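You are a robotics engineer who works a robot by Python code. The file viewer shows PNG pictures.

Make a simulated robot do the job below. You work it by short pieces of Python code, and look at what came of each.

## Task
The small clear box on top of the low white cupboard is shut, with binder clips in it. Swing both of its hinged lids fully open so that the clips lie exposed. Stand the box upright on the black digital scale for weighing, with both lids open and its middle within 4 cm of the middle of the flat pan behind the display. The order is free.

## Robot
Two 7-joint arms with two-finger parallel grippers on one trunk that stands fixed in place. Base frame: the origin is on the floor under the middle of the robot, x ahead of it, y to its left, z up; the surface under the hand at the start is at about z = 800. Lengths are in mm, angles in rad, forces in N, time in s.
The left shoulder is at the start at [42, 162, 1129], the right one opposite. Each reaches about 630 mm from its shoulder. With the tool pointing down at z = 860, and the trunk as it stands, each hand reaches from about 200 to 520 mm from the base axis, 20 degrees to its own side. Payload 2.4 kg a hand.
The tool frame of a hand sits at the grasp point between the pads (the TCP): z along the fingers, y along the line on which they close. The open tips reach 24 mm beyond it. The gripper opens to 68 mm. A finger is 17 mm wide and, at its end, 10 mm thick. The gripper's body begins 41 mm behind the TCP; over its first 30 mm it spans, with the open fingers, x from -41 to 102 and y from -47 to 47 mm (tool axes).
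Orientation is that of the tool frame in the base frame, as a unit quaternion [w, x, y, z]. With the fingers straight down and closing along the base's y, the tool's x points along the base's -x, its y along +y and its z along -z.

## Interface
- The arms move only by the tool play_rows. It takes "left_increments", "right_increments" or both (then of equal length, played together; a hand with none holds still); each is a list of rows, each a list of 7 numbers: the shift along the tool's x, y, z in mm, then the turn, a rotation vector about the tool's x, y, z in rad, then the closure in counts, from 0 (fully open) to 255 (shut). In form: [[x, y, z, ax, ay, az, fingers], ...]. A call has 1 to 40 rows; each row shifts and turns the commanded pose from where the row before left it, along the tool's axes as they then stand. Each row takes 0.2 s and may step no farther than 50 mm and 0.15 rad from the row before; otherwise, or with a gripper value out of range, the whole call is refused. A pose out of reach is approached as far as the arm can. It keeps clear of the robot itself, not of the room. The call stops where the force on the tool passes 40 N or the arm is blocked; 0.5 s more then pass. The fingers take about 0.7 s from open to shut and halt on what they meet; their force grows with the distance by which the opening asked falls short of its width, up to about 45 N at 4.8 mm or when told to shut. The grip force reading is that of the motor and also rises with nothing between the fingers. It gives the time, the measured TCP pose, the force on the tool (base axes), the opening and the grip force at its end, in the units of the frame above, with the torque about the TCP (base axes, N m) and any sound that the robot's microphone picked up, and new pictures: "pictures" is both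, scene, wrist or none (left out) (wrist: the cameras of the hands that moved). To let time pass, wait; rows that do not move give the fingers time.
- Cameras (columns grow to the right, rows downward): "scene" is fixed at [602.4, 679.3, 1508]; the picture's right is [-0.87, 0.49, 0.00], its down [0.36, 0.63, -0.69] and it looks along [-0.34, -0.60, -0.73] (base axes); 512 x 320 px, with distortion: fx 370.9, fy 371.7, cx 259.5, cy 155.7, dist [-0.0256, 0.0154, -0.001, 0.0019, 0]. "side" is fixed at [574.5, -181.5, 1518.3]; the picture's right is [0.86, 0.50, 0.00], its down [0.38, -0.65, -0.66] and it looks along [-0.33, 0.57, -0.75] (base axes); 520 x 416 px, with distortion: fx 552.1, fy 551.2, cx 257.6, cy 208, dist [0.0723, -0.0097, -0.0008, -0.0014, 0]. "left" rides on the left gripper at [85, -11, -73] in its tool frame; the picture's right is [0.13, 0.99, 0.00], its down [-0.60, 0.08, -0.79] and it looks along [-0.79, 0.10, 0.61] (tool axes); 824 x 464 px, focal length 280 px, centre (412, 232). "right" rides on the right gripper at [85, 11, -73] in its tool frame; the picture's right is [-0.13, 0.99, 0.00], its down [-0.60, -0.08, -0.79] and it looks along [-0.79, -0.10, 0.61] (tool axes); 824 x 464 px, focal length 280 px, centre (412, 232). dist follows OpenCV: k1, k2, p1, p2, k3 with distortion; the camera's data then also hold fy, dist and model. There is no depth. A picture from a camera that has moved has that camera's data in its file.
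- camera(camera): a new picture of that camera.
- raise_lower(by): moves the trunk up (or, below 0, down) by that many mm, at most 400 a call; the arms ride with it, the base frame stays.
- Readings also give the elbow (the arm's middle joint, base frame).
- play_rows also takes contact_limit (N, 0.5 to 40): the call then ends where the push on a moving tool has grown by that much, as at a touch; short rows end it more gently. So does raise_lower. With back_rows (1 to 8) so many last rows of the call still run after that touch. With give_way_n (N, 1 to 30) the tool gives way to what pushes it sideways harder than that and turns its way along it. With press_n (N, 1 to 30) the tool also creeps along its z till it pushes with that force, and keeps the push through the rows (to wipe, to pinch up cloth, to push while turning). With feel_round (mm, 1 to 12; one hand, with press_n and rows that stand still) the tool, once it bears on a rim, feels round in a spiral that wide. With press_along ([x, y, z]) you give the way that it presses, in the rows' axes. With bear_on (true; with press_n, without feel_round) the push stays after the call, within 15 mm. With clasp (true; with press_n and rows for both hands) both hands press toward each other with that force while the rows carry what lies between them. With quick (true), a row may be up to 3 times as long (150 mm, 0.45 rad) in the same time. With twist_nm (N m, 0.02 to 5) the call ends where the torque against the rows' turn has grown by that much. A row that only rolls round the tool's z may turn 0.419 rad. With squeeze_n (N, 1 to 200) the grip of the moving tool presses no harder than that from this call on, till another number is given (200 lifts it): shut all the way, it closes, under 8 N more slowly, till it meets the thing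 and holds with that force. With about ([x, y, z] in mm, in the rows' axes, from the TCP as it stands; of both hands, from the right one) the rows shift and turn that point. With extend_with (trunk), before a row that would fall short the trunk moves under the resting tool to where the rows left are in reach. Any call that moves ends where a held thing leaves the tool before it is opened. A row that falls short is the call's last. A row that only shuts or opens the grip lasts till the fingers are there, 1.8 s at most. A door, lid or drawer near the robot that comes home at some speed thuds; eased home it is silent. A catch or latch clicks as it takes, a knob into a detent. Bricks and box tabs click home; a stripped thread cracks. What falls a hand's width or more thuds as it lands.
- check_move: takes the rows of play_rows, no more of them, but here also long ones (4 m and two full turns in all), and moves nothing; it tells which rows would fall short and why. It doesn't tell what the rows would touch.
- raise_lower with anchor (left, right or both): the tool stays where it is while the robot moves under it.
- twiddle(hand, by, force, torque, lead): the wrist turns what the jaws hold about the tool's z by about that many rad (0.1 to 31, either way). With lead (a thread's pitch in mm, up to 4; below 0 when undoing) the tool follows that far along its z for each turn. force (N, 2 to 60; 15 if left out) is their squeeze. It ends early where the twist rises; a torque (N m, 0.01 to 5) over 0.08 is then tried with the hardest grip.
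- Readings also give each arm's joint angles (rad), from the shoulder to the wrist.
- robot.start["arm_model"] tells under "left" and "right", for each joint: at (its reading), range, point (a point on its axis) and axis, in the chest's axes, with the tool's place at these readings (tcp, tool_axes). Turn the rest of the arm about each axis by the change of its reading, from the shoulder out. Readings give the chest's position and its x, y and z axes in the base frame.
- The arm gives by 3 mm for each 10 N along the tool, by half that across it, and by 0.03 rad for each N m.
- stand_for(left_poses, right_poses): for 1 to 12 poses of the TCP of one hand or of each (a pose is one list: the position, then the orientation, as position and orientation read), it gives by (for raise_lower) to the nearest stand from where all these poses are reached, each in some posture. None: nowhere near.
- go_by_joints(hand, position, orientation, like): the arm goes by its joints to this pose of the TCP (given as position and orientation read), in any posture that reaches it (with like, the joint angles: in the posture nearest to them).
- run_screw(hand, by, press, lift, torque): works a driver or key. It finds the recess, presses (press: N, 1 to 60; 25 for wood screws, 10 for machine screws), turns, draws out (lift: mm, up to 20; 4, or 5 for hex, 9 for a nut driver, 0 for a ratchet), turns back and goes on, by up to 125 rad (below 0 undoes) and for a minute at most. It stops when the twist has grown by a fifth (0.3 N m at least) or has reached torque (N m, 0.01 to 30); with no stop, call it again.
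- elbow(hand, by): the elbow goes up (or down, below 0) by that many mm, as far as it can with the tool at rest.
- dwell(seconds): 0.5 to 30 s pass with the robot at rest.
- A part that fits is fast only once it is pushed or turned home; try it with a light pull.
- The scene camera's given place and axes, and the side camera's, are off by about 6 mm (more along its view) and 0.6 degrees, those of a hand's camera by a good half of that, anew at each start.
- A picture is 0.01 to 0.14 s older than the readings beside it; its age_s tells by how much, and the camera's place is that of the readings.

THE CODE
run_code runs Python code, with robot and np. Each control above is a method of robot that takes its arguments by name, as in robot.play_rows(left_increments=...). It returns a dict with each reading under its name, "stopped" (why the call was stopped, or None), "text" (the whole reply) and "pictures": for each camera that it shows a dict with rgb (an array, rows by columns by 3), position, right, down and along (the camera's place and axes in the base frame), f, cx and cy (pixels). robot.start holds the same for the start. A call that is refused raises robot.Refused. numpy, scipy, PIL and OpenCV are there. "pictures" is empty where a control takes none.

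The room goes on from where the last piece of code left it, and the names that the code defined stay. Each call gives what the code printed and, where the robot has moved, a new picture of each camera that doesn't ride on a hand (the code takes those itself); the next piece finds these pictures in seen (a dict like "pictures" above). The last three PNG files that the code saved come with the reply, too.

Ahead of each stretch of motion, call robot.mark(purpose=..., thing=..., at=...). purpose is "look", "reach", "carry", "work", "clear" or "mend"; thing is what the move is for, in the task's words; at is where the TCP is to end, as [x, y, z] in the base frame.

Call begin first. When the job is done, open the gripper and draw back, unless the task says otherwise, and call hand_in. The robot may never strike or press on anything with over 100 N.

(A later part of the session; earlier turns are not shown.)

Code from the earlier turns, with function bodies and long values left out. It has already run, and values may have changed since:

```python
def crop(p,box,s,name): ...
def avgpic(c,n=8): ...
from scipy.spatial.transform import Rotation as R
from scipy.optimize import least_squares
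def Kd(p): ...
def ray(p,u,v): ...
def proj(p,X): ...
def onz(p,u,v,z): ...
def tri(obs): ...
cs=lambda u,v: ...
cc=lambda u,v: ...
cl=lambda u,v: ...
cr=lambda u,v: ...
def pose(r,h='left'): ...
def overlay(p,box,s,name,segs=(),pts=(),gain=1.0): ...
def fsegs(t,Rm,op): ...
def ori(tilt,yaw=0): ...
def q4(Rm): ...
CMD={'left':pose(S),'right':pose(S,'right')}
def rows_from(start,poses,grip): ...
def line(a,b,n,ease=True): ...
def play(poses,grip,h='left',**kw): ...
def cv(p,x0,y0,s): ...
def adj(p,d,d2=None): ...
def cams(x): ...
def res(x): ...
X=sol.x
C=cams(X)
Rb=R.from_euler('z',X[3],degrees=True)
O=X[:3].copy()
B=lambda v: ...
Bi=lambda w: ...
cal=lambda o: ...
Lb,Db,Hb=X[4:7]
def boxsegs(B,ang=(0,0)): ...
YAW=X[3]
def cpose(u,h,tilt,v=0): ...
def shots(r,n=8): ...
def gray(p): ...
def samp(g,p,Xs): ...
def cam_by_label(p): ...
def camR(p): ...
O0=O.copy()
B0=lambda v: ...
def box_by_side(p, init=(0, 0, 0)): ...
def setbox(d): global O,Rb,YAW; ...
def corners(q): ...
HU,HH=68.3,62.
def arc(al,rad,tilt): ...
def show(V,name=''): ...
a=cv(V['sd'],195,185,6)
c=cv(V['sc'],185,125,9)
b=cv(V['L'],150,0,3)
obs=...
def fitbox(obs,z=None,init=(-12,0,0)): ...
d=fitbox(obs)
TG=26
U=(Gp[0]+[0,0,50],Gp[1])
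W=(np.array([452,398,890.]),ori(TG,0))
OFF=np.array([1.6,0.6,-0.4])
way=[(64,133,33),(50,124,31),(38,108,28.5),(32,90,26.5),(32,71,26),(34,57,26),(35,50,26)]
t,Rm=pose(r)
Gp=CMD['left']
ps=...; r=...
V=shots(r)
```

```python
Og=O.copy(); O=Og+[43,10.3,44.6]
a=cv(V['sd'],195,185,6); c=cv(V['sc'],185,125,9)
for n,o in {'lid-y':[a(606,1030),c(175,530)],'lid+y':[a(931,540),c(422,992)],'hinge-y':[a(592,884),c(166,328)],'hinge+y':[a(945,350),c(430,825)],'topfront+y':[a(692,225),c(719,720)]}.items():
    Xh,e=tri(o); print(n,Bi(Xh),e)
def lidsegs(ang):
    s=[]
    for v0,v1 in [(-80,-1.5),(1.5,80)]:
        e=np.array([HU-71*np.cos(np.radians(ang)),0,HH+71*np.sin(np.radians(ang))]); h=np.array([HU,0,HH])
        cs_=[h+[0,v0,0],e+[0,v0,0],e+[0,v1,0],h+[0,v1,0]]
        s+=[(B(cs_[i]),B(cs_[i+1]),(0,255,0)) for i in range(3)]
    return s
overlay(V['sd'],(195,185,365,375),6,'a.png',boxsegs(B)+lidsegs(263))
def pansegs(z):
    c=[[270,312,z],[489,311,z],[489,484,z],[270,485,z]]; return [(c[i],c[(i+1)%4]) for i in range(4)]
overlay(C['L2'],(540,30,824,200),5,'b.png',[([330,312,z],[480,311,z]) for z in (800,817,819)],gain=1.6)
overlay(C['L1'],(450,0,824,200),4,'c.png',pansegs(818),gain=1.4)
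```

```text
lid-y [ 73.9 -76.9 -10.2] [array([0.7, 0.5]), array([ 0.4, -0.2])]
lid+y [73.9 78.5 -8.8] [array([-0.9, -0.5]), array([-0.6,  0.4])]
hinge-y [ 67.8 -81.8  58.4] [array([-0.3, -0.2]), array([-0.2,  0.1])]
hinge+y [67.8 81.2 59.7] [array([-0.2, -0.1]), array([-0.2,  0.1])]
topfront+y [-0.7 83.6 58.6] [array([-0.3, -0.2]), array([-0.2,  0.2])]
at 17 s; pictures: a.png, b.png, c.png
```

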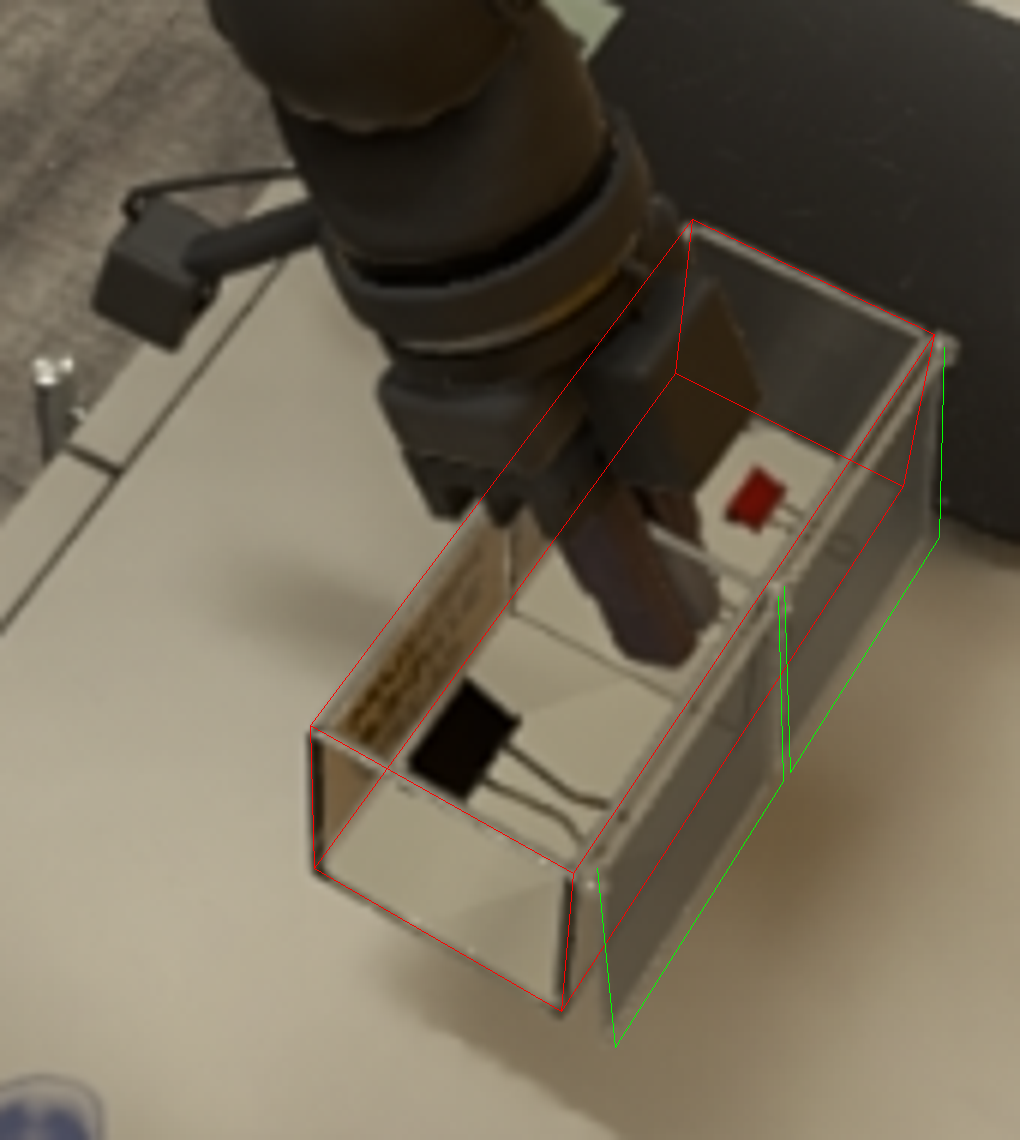

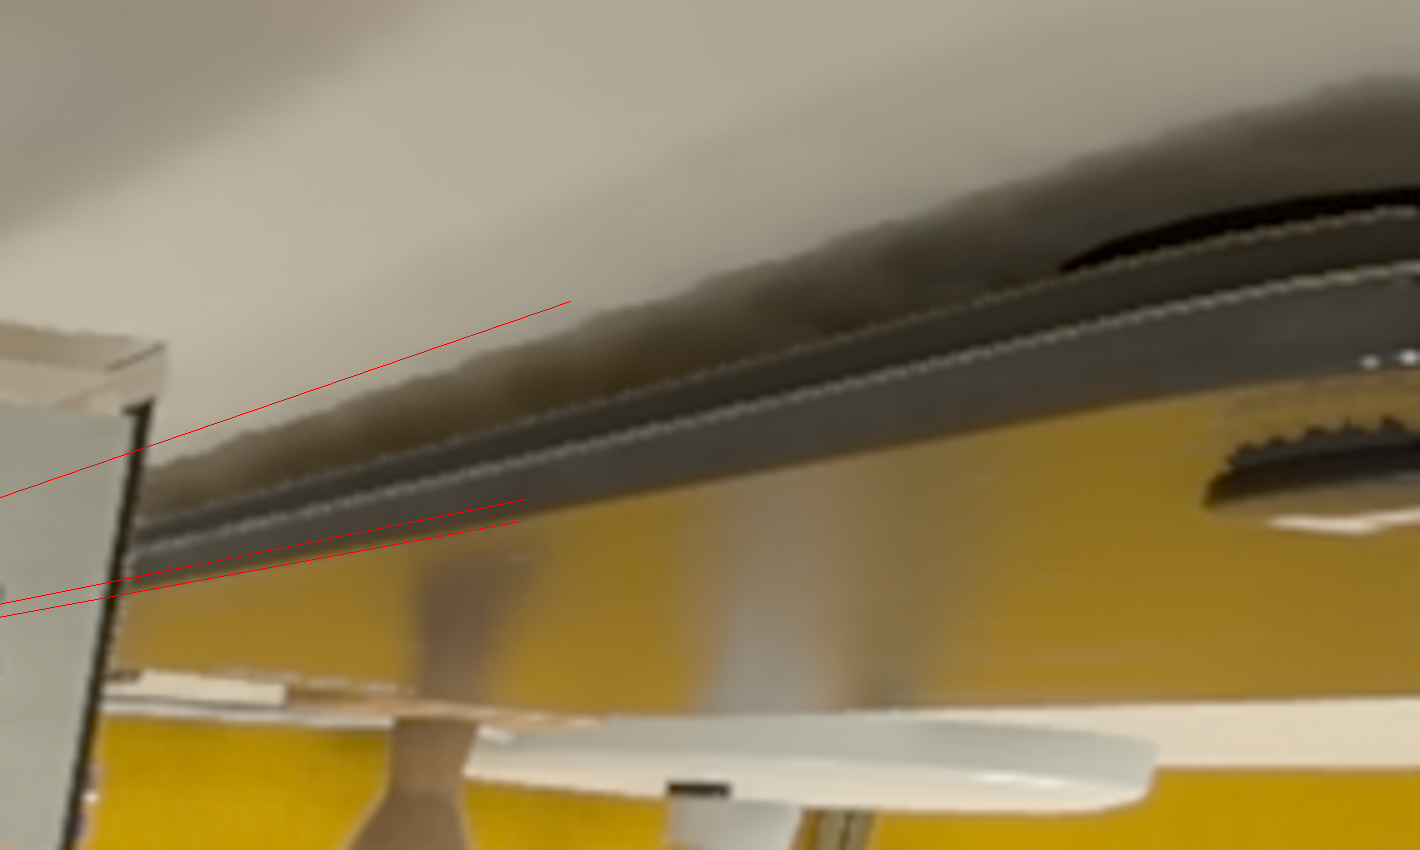

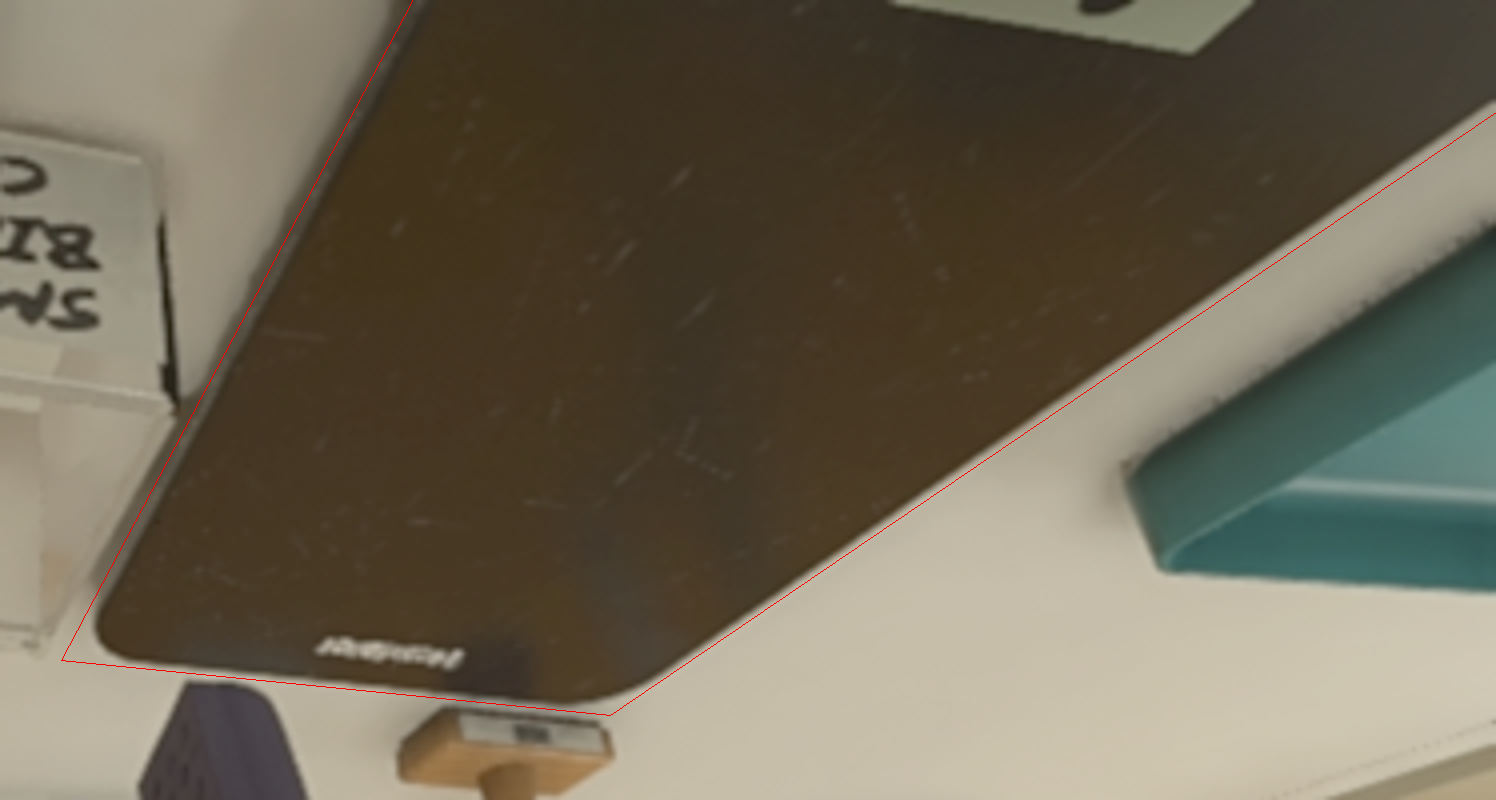

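```python
Rg=Rb; rel_t=Rg.inv().apply(Gp[0]-Og); rel_R=Rg.inv()*Gp[1]
def held(o,yaw=0): Rq=R.from_euler('z',yaw,degrees=True); return (np.array(o,float)+Rq.apply(rel_t),Rq*rel_R)
FIN=np.array([362.,398.5,818.])
W=held(FIN+[44,0,13.5])
ps=line(CMD['left'],W,11); z0=CMD['left'][0][2]
for i,(p_,_) in enumerate(ps): p_[2]=z0+(W[0][2]-z0)*((i+1)/11)**2
robot.mark(purpose='carry',thing='open clear box to the scale',at=[float(v) for v in held(FIN)[0]])
r=play(ps,255)
V=shots(r); O=FIN+[44,0,13.5]; Rb=R.identity()
def show2(V,ang=265):
    overlay(V['sd'],(245,120,445,290),6,'a.png',boxsegs(B)+lidsegs(ang))
    overlay(V['L'],(0,0,824,330),2,'b.png')
    overlay(V['sc'],(200,175,370,320),7,'c.png',boxsegs(B))
show2(V)
```

```text
stopped None t 20.5 pos [441.8 400.1 880.7] err [-0.8  0.9 -0.4] rot err [ 0.1 -0.   0. ] F [-0.2, 0.7, -2.2] T [-0.02, 0.01, -0.02] open 2.7 27.7
at 20 s; pictures: scene, side, a.png, b.png, c.png
```

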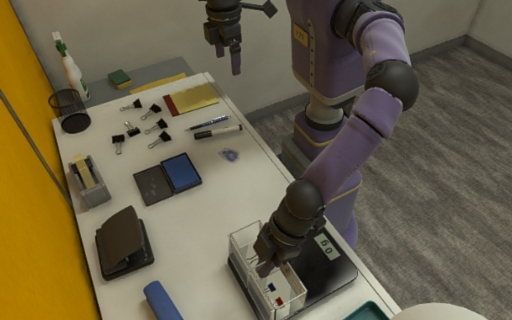

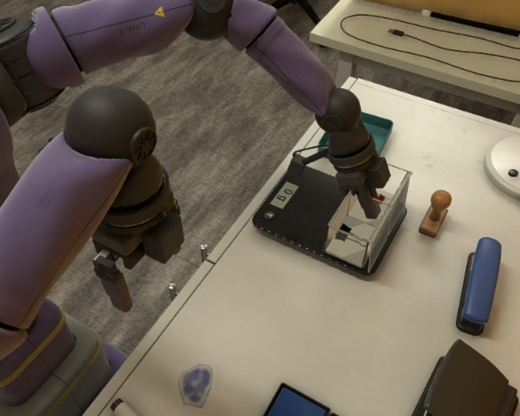

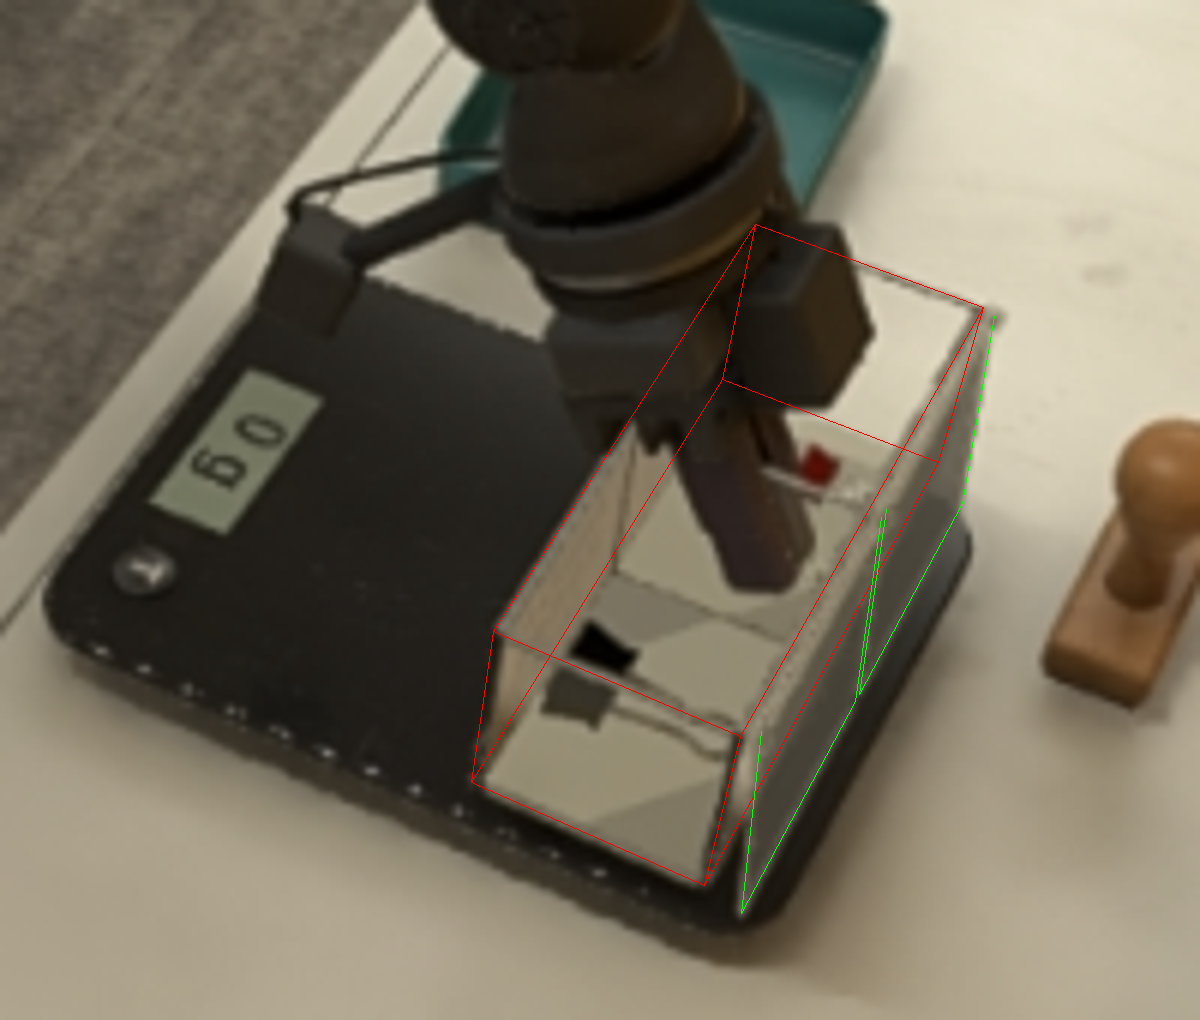

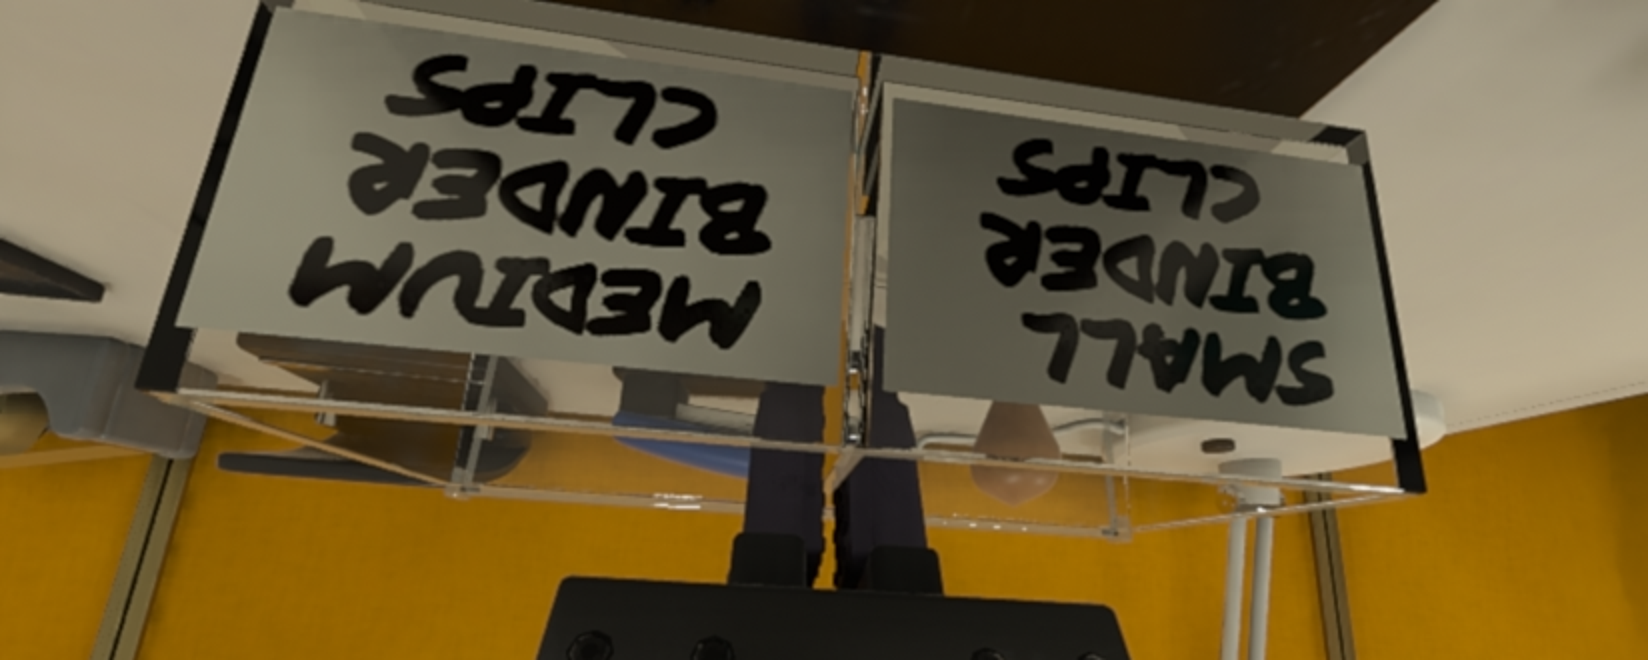

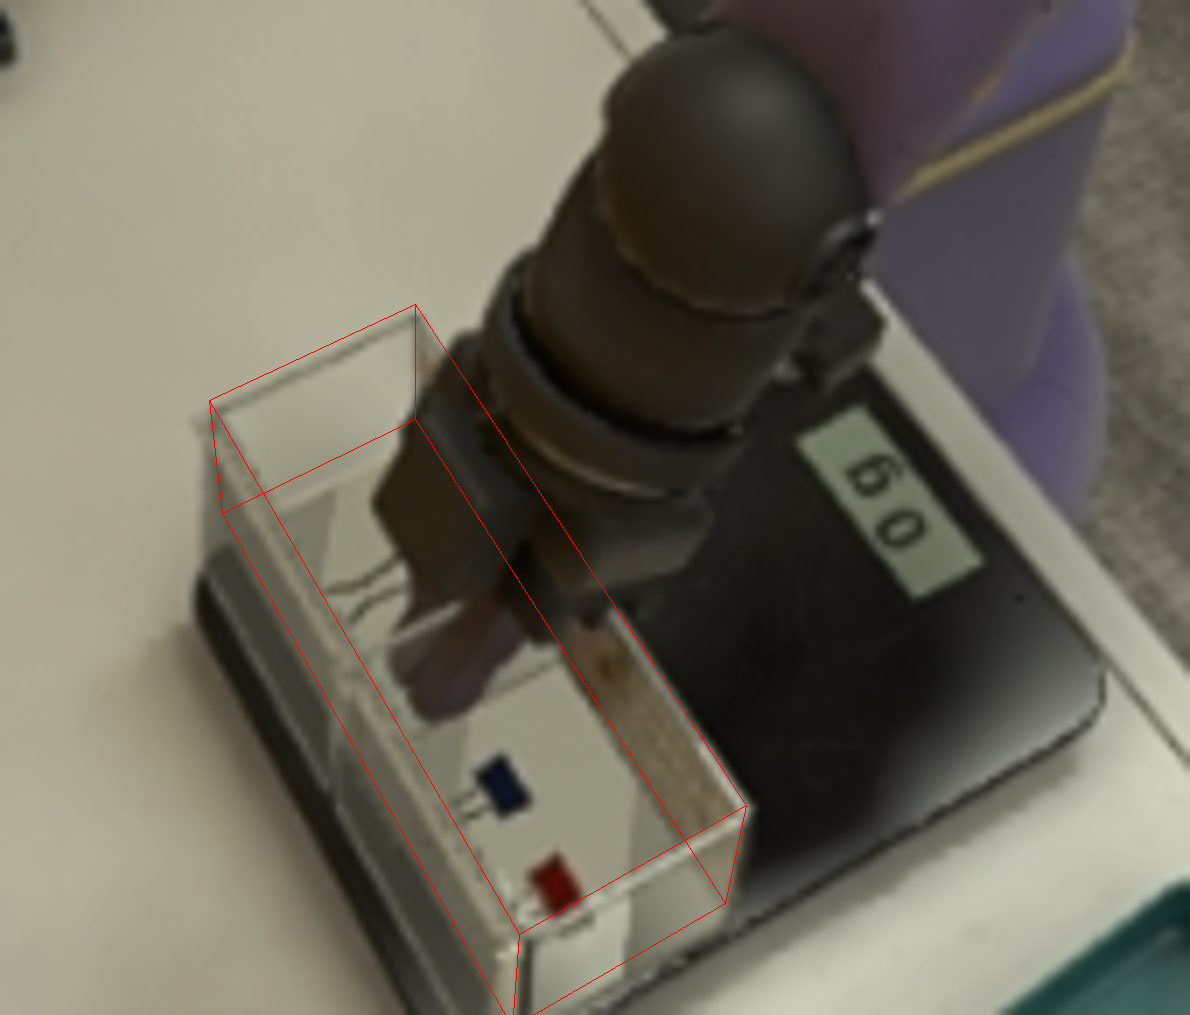

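```python
ps=[held(FIN+[dx,-0.5*(1-dx/44),dz]) for dx,dz in [(41,11.6),(35,9.9),(28,8.5),(21,6.8),(14,4.9),(8,2.9),(3,1.1),(0,-0.3)]]
r=play(ps,255,contact_limit=6)
V=shots(r); O=FIN+[0,0,0]; show2(V,241)
```

```text
stopped None t 22.8 pos [397.2 398.2 870. ] err [-1.4 -0.5  2.7] rot err [ 0.1 -0.   0. ] F [0.0, 0.4, -1.0] T [0.04, 0.01, -0.04] open 2.7 26.9
at 23 s; pictures: scene, side, a.png, b.png, c.png
```

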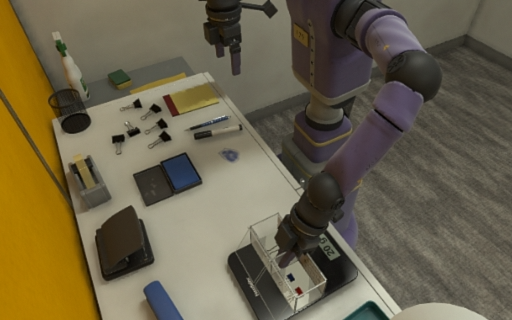

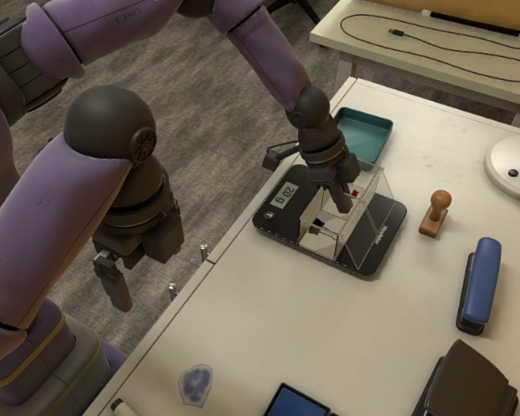

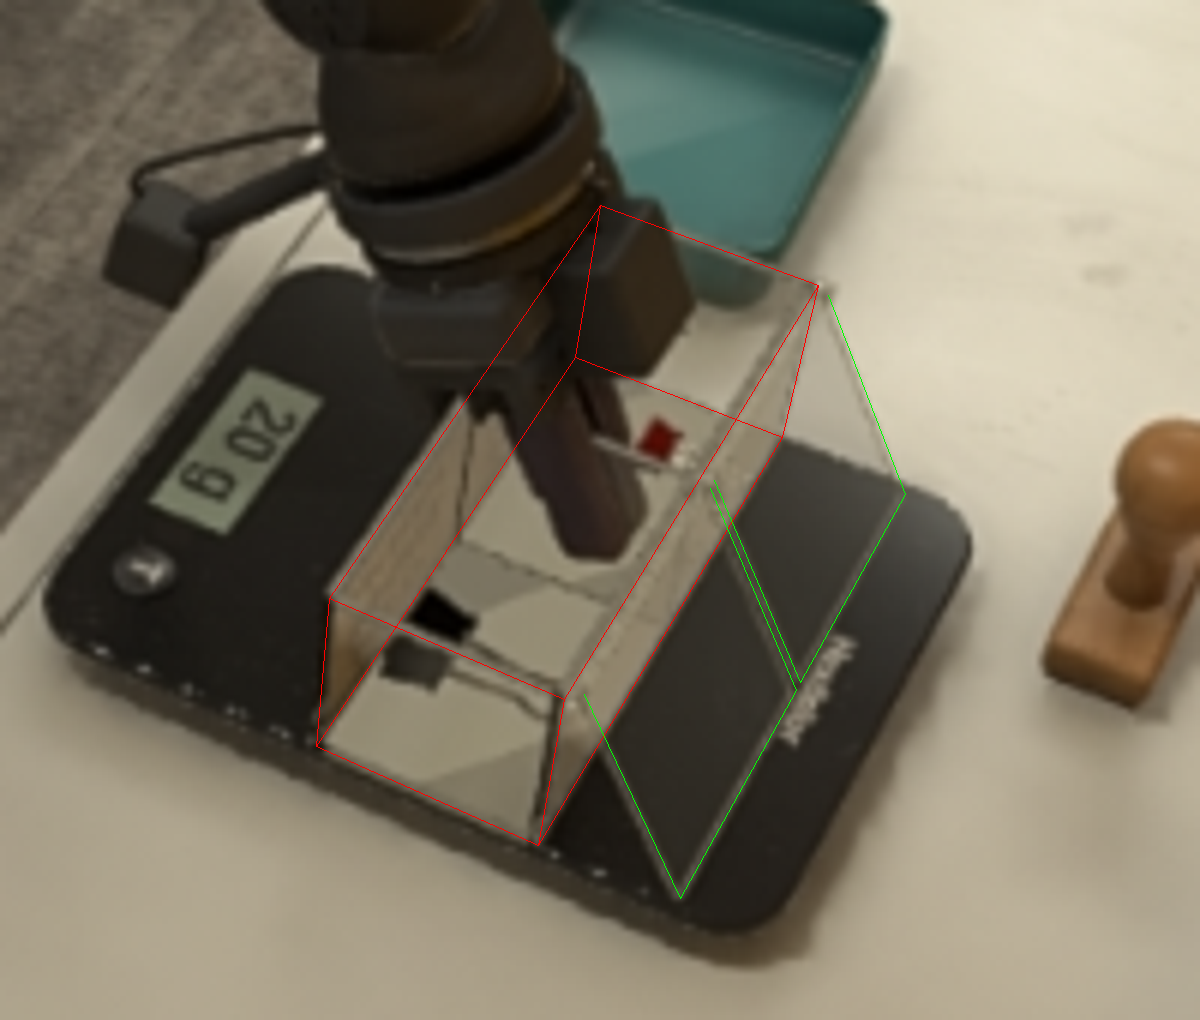

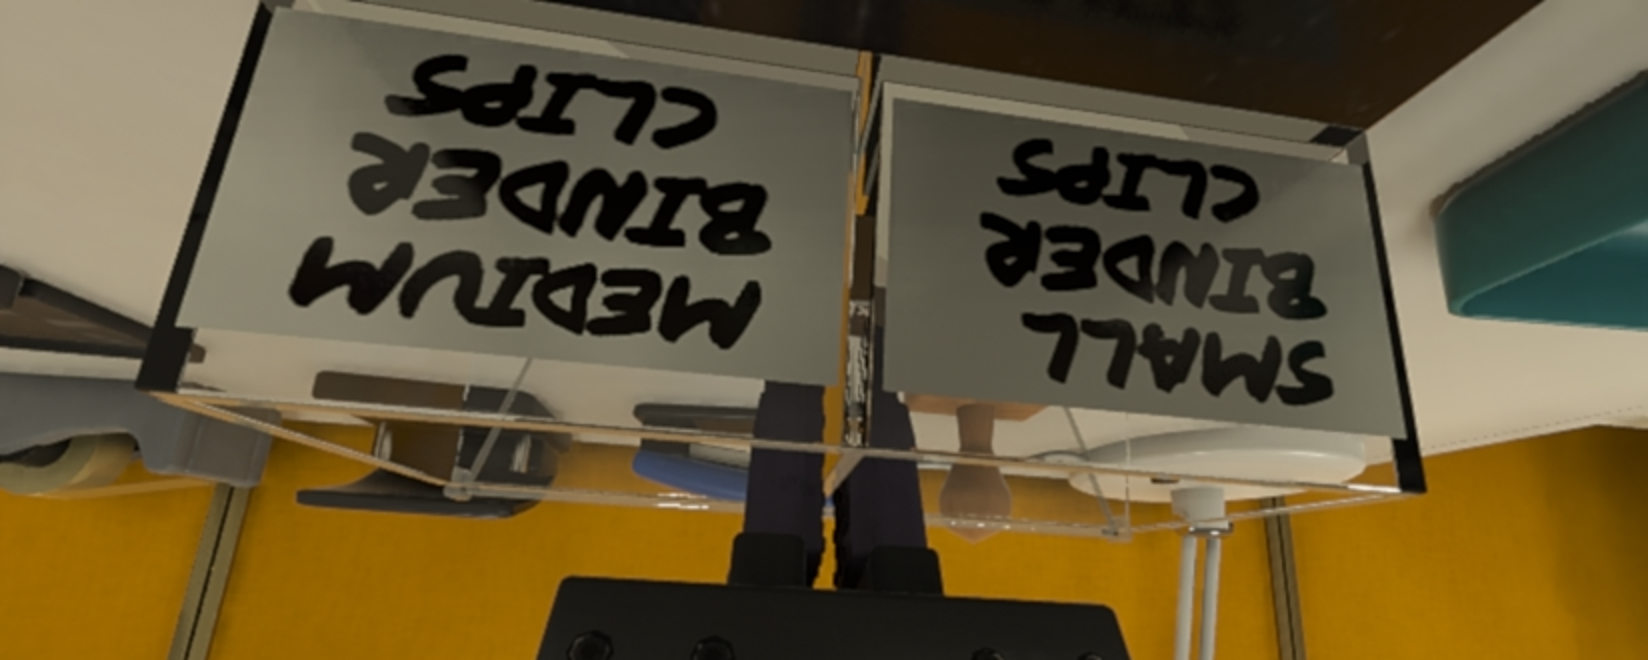

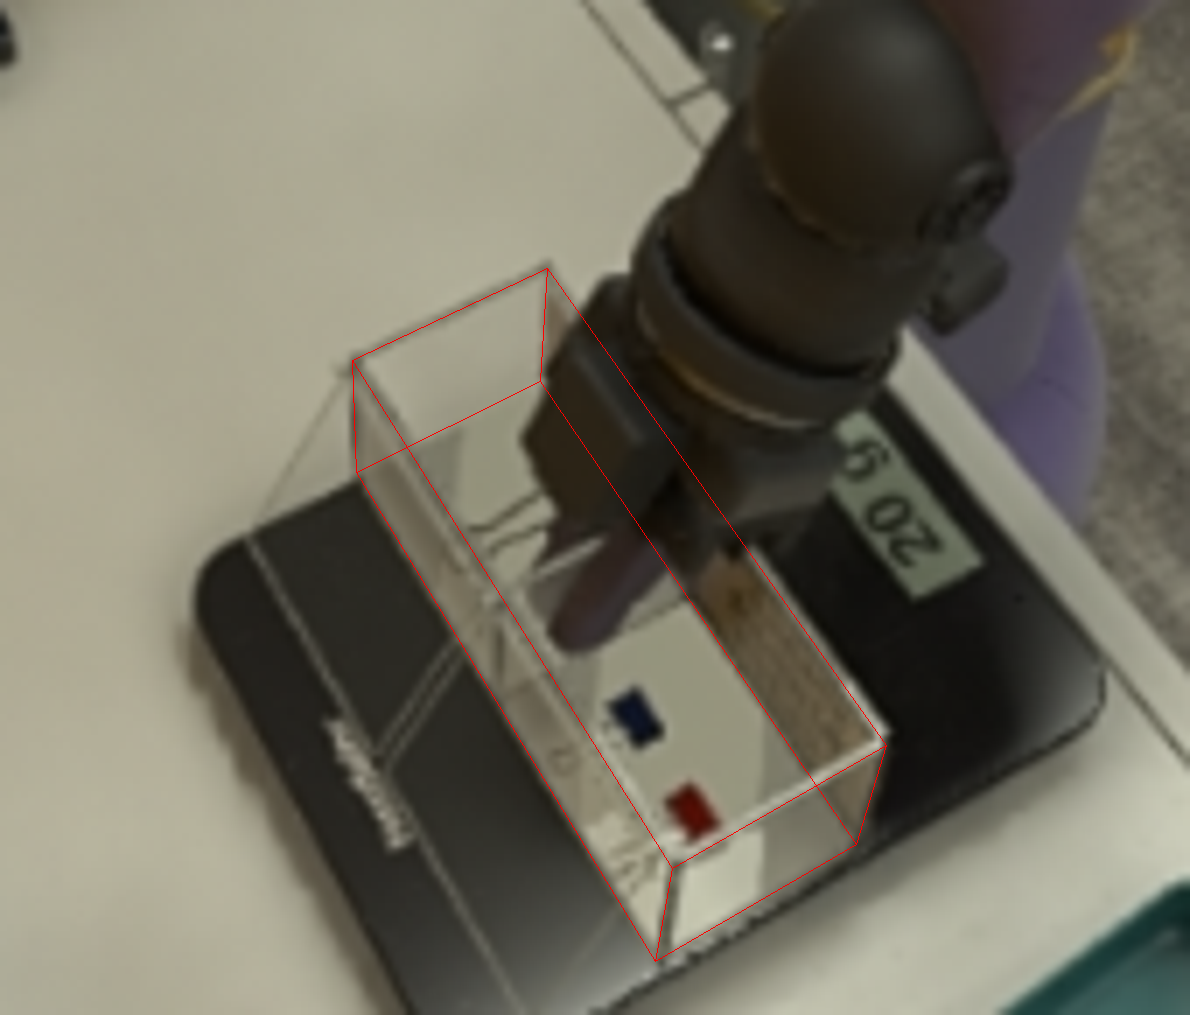

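```python
c0=CMD['left']
ps=[(c0[0]+np.array([-0.7,0,-0.6])*k,c0[1]) for k in range(1,7)]
r=play(ps,255,contact_limit=2.0)
V=shots(r); O=FIN+[-2.5,0,0]; show2(V,241)
```

```text
stopped stopped in row 3 (left hand): the force on the tool changed by as much as was asked; the commanded pose now lies on the row's line, as far along as the tool got t 24.0 pos [396.6 397.9 868.4] err [ 2.2 -0.8  4.7] rot err [ 0. -0.  0.] F [0.0, -0.6, -0.5] T [-0.06, 0.02, -0.04] open 2.7 27.5
at 24 s; pictures: scene, side, a.png, b.png, c.png
```

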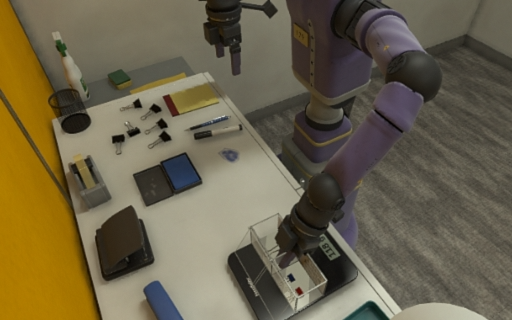

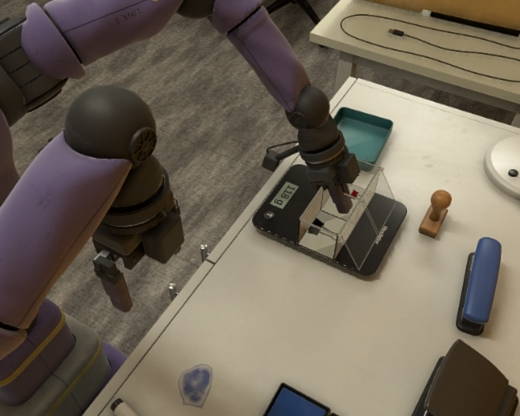

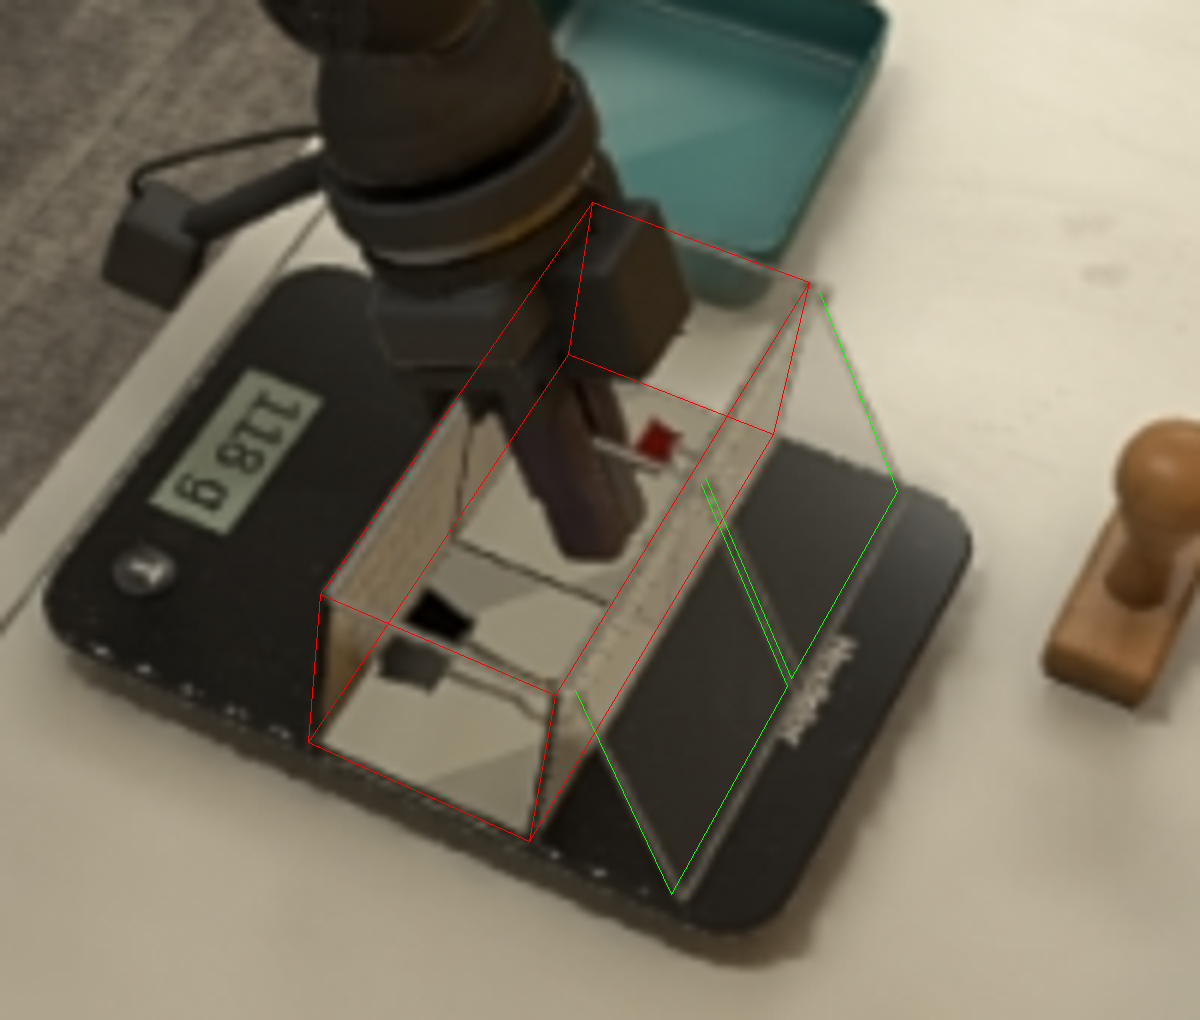

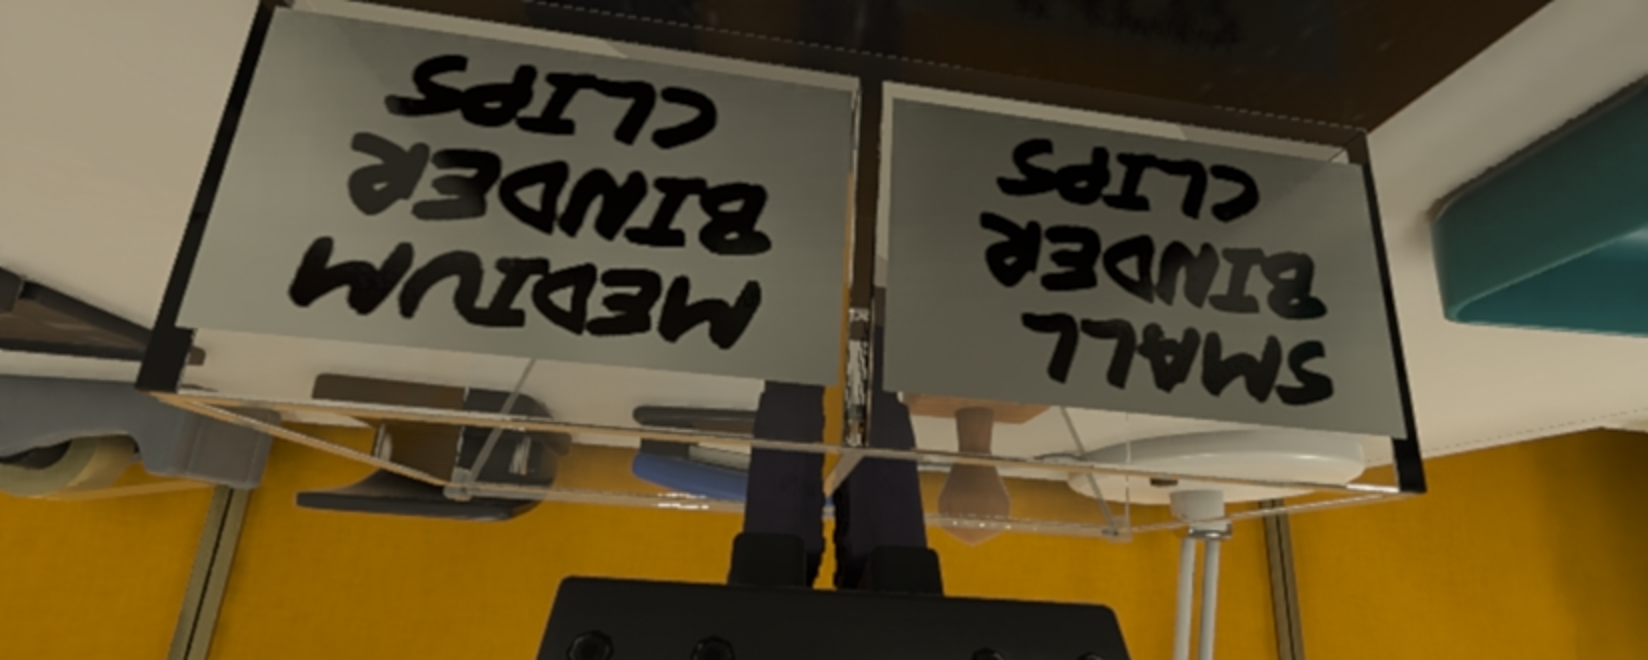

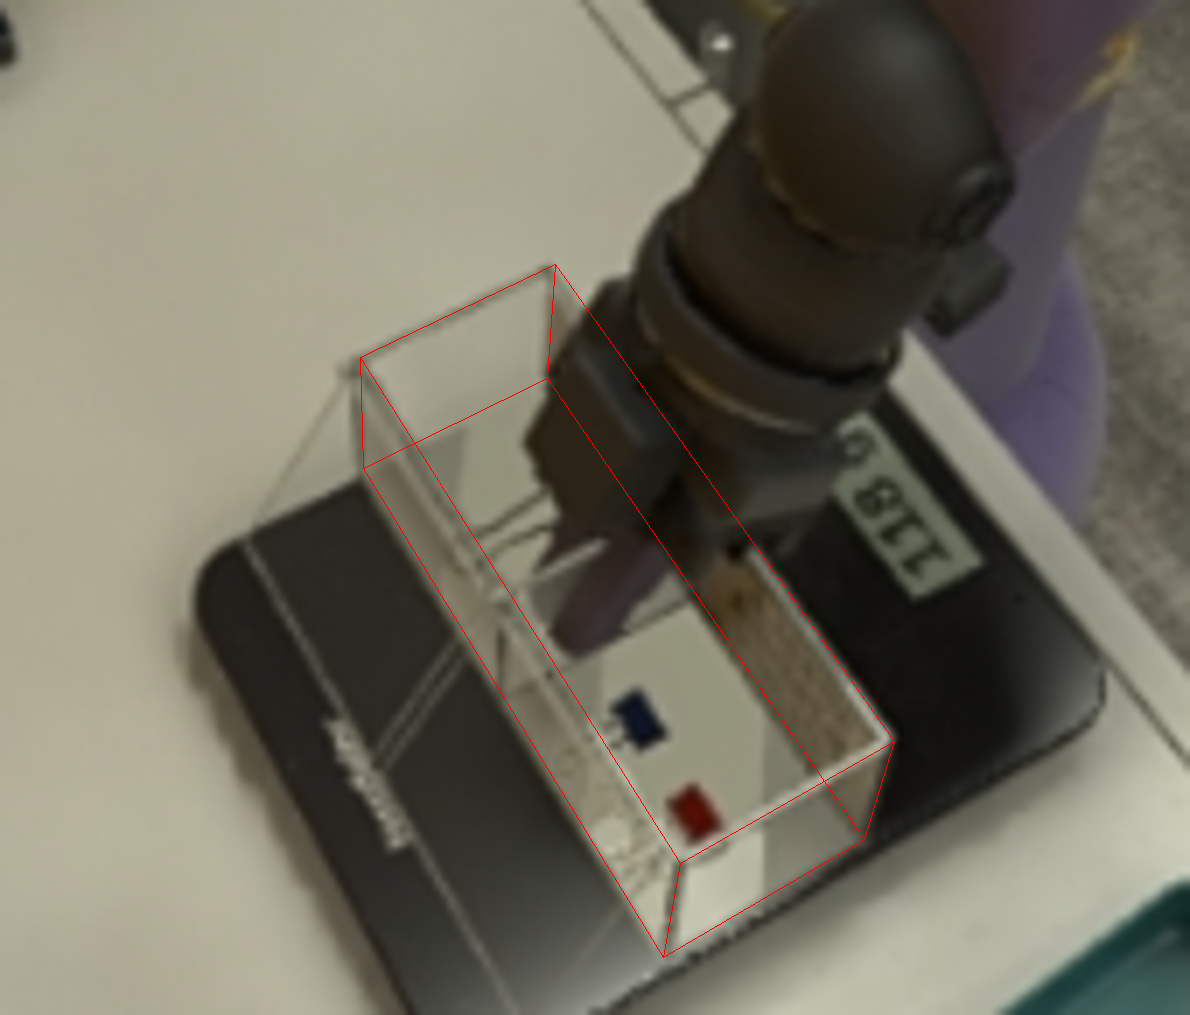

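```python
c0=CMD['left']
robot.mark(purpose='clear',thing='clear box on the scale',at=[float(v) for v in c0[0]+[-62,-15,135]])
r=play([c0],140)
ps=[(c0[0]+np.array(v),c0[1]) for v in [[-2,0,10],[-6,0,32],[-14,0,60],[-30,-4,92],[-50,-10,120],[-62,-15,135]]]
r=play(ps,[140,140,100,40,0,0])
V=shots(r); O=FIN+[-1,0,0]
overlay(V['sd'],(245,120,445,290),6,'a.png'); overlay(V['L'],(0,0,824,330),2,'b.png'); overlay(V['sc'],(200,175,370,320),7,'c.png',boxsegs(B))
```

```text
stopped None t 24.5 pos [396.9 399.2 868.4] err [0.3 1.3 0. ] rot err [-0.   0.1  0.1] F [0.4, -0.5, -0.9] T [0.02, -0.01, -0.01] open 30.7 0.0
stopped None t 26.6 pos [ 333.3  383.7 1002.7] err [-1.3  0.8 -0.7] rot err [-0.1  0.1  0.2] F [0.1, -0.4, -0.3] T [-0.03, 0.03, -0.01] open 67.8 0.1
at 27 s; pictures: scene, side, a.png, b.png, c.png
```

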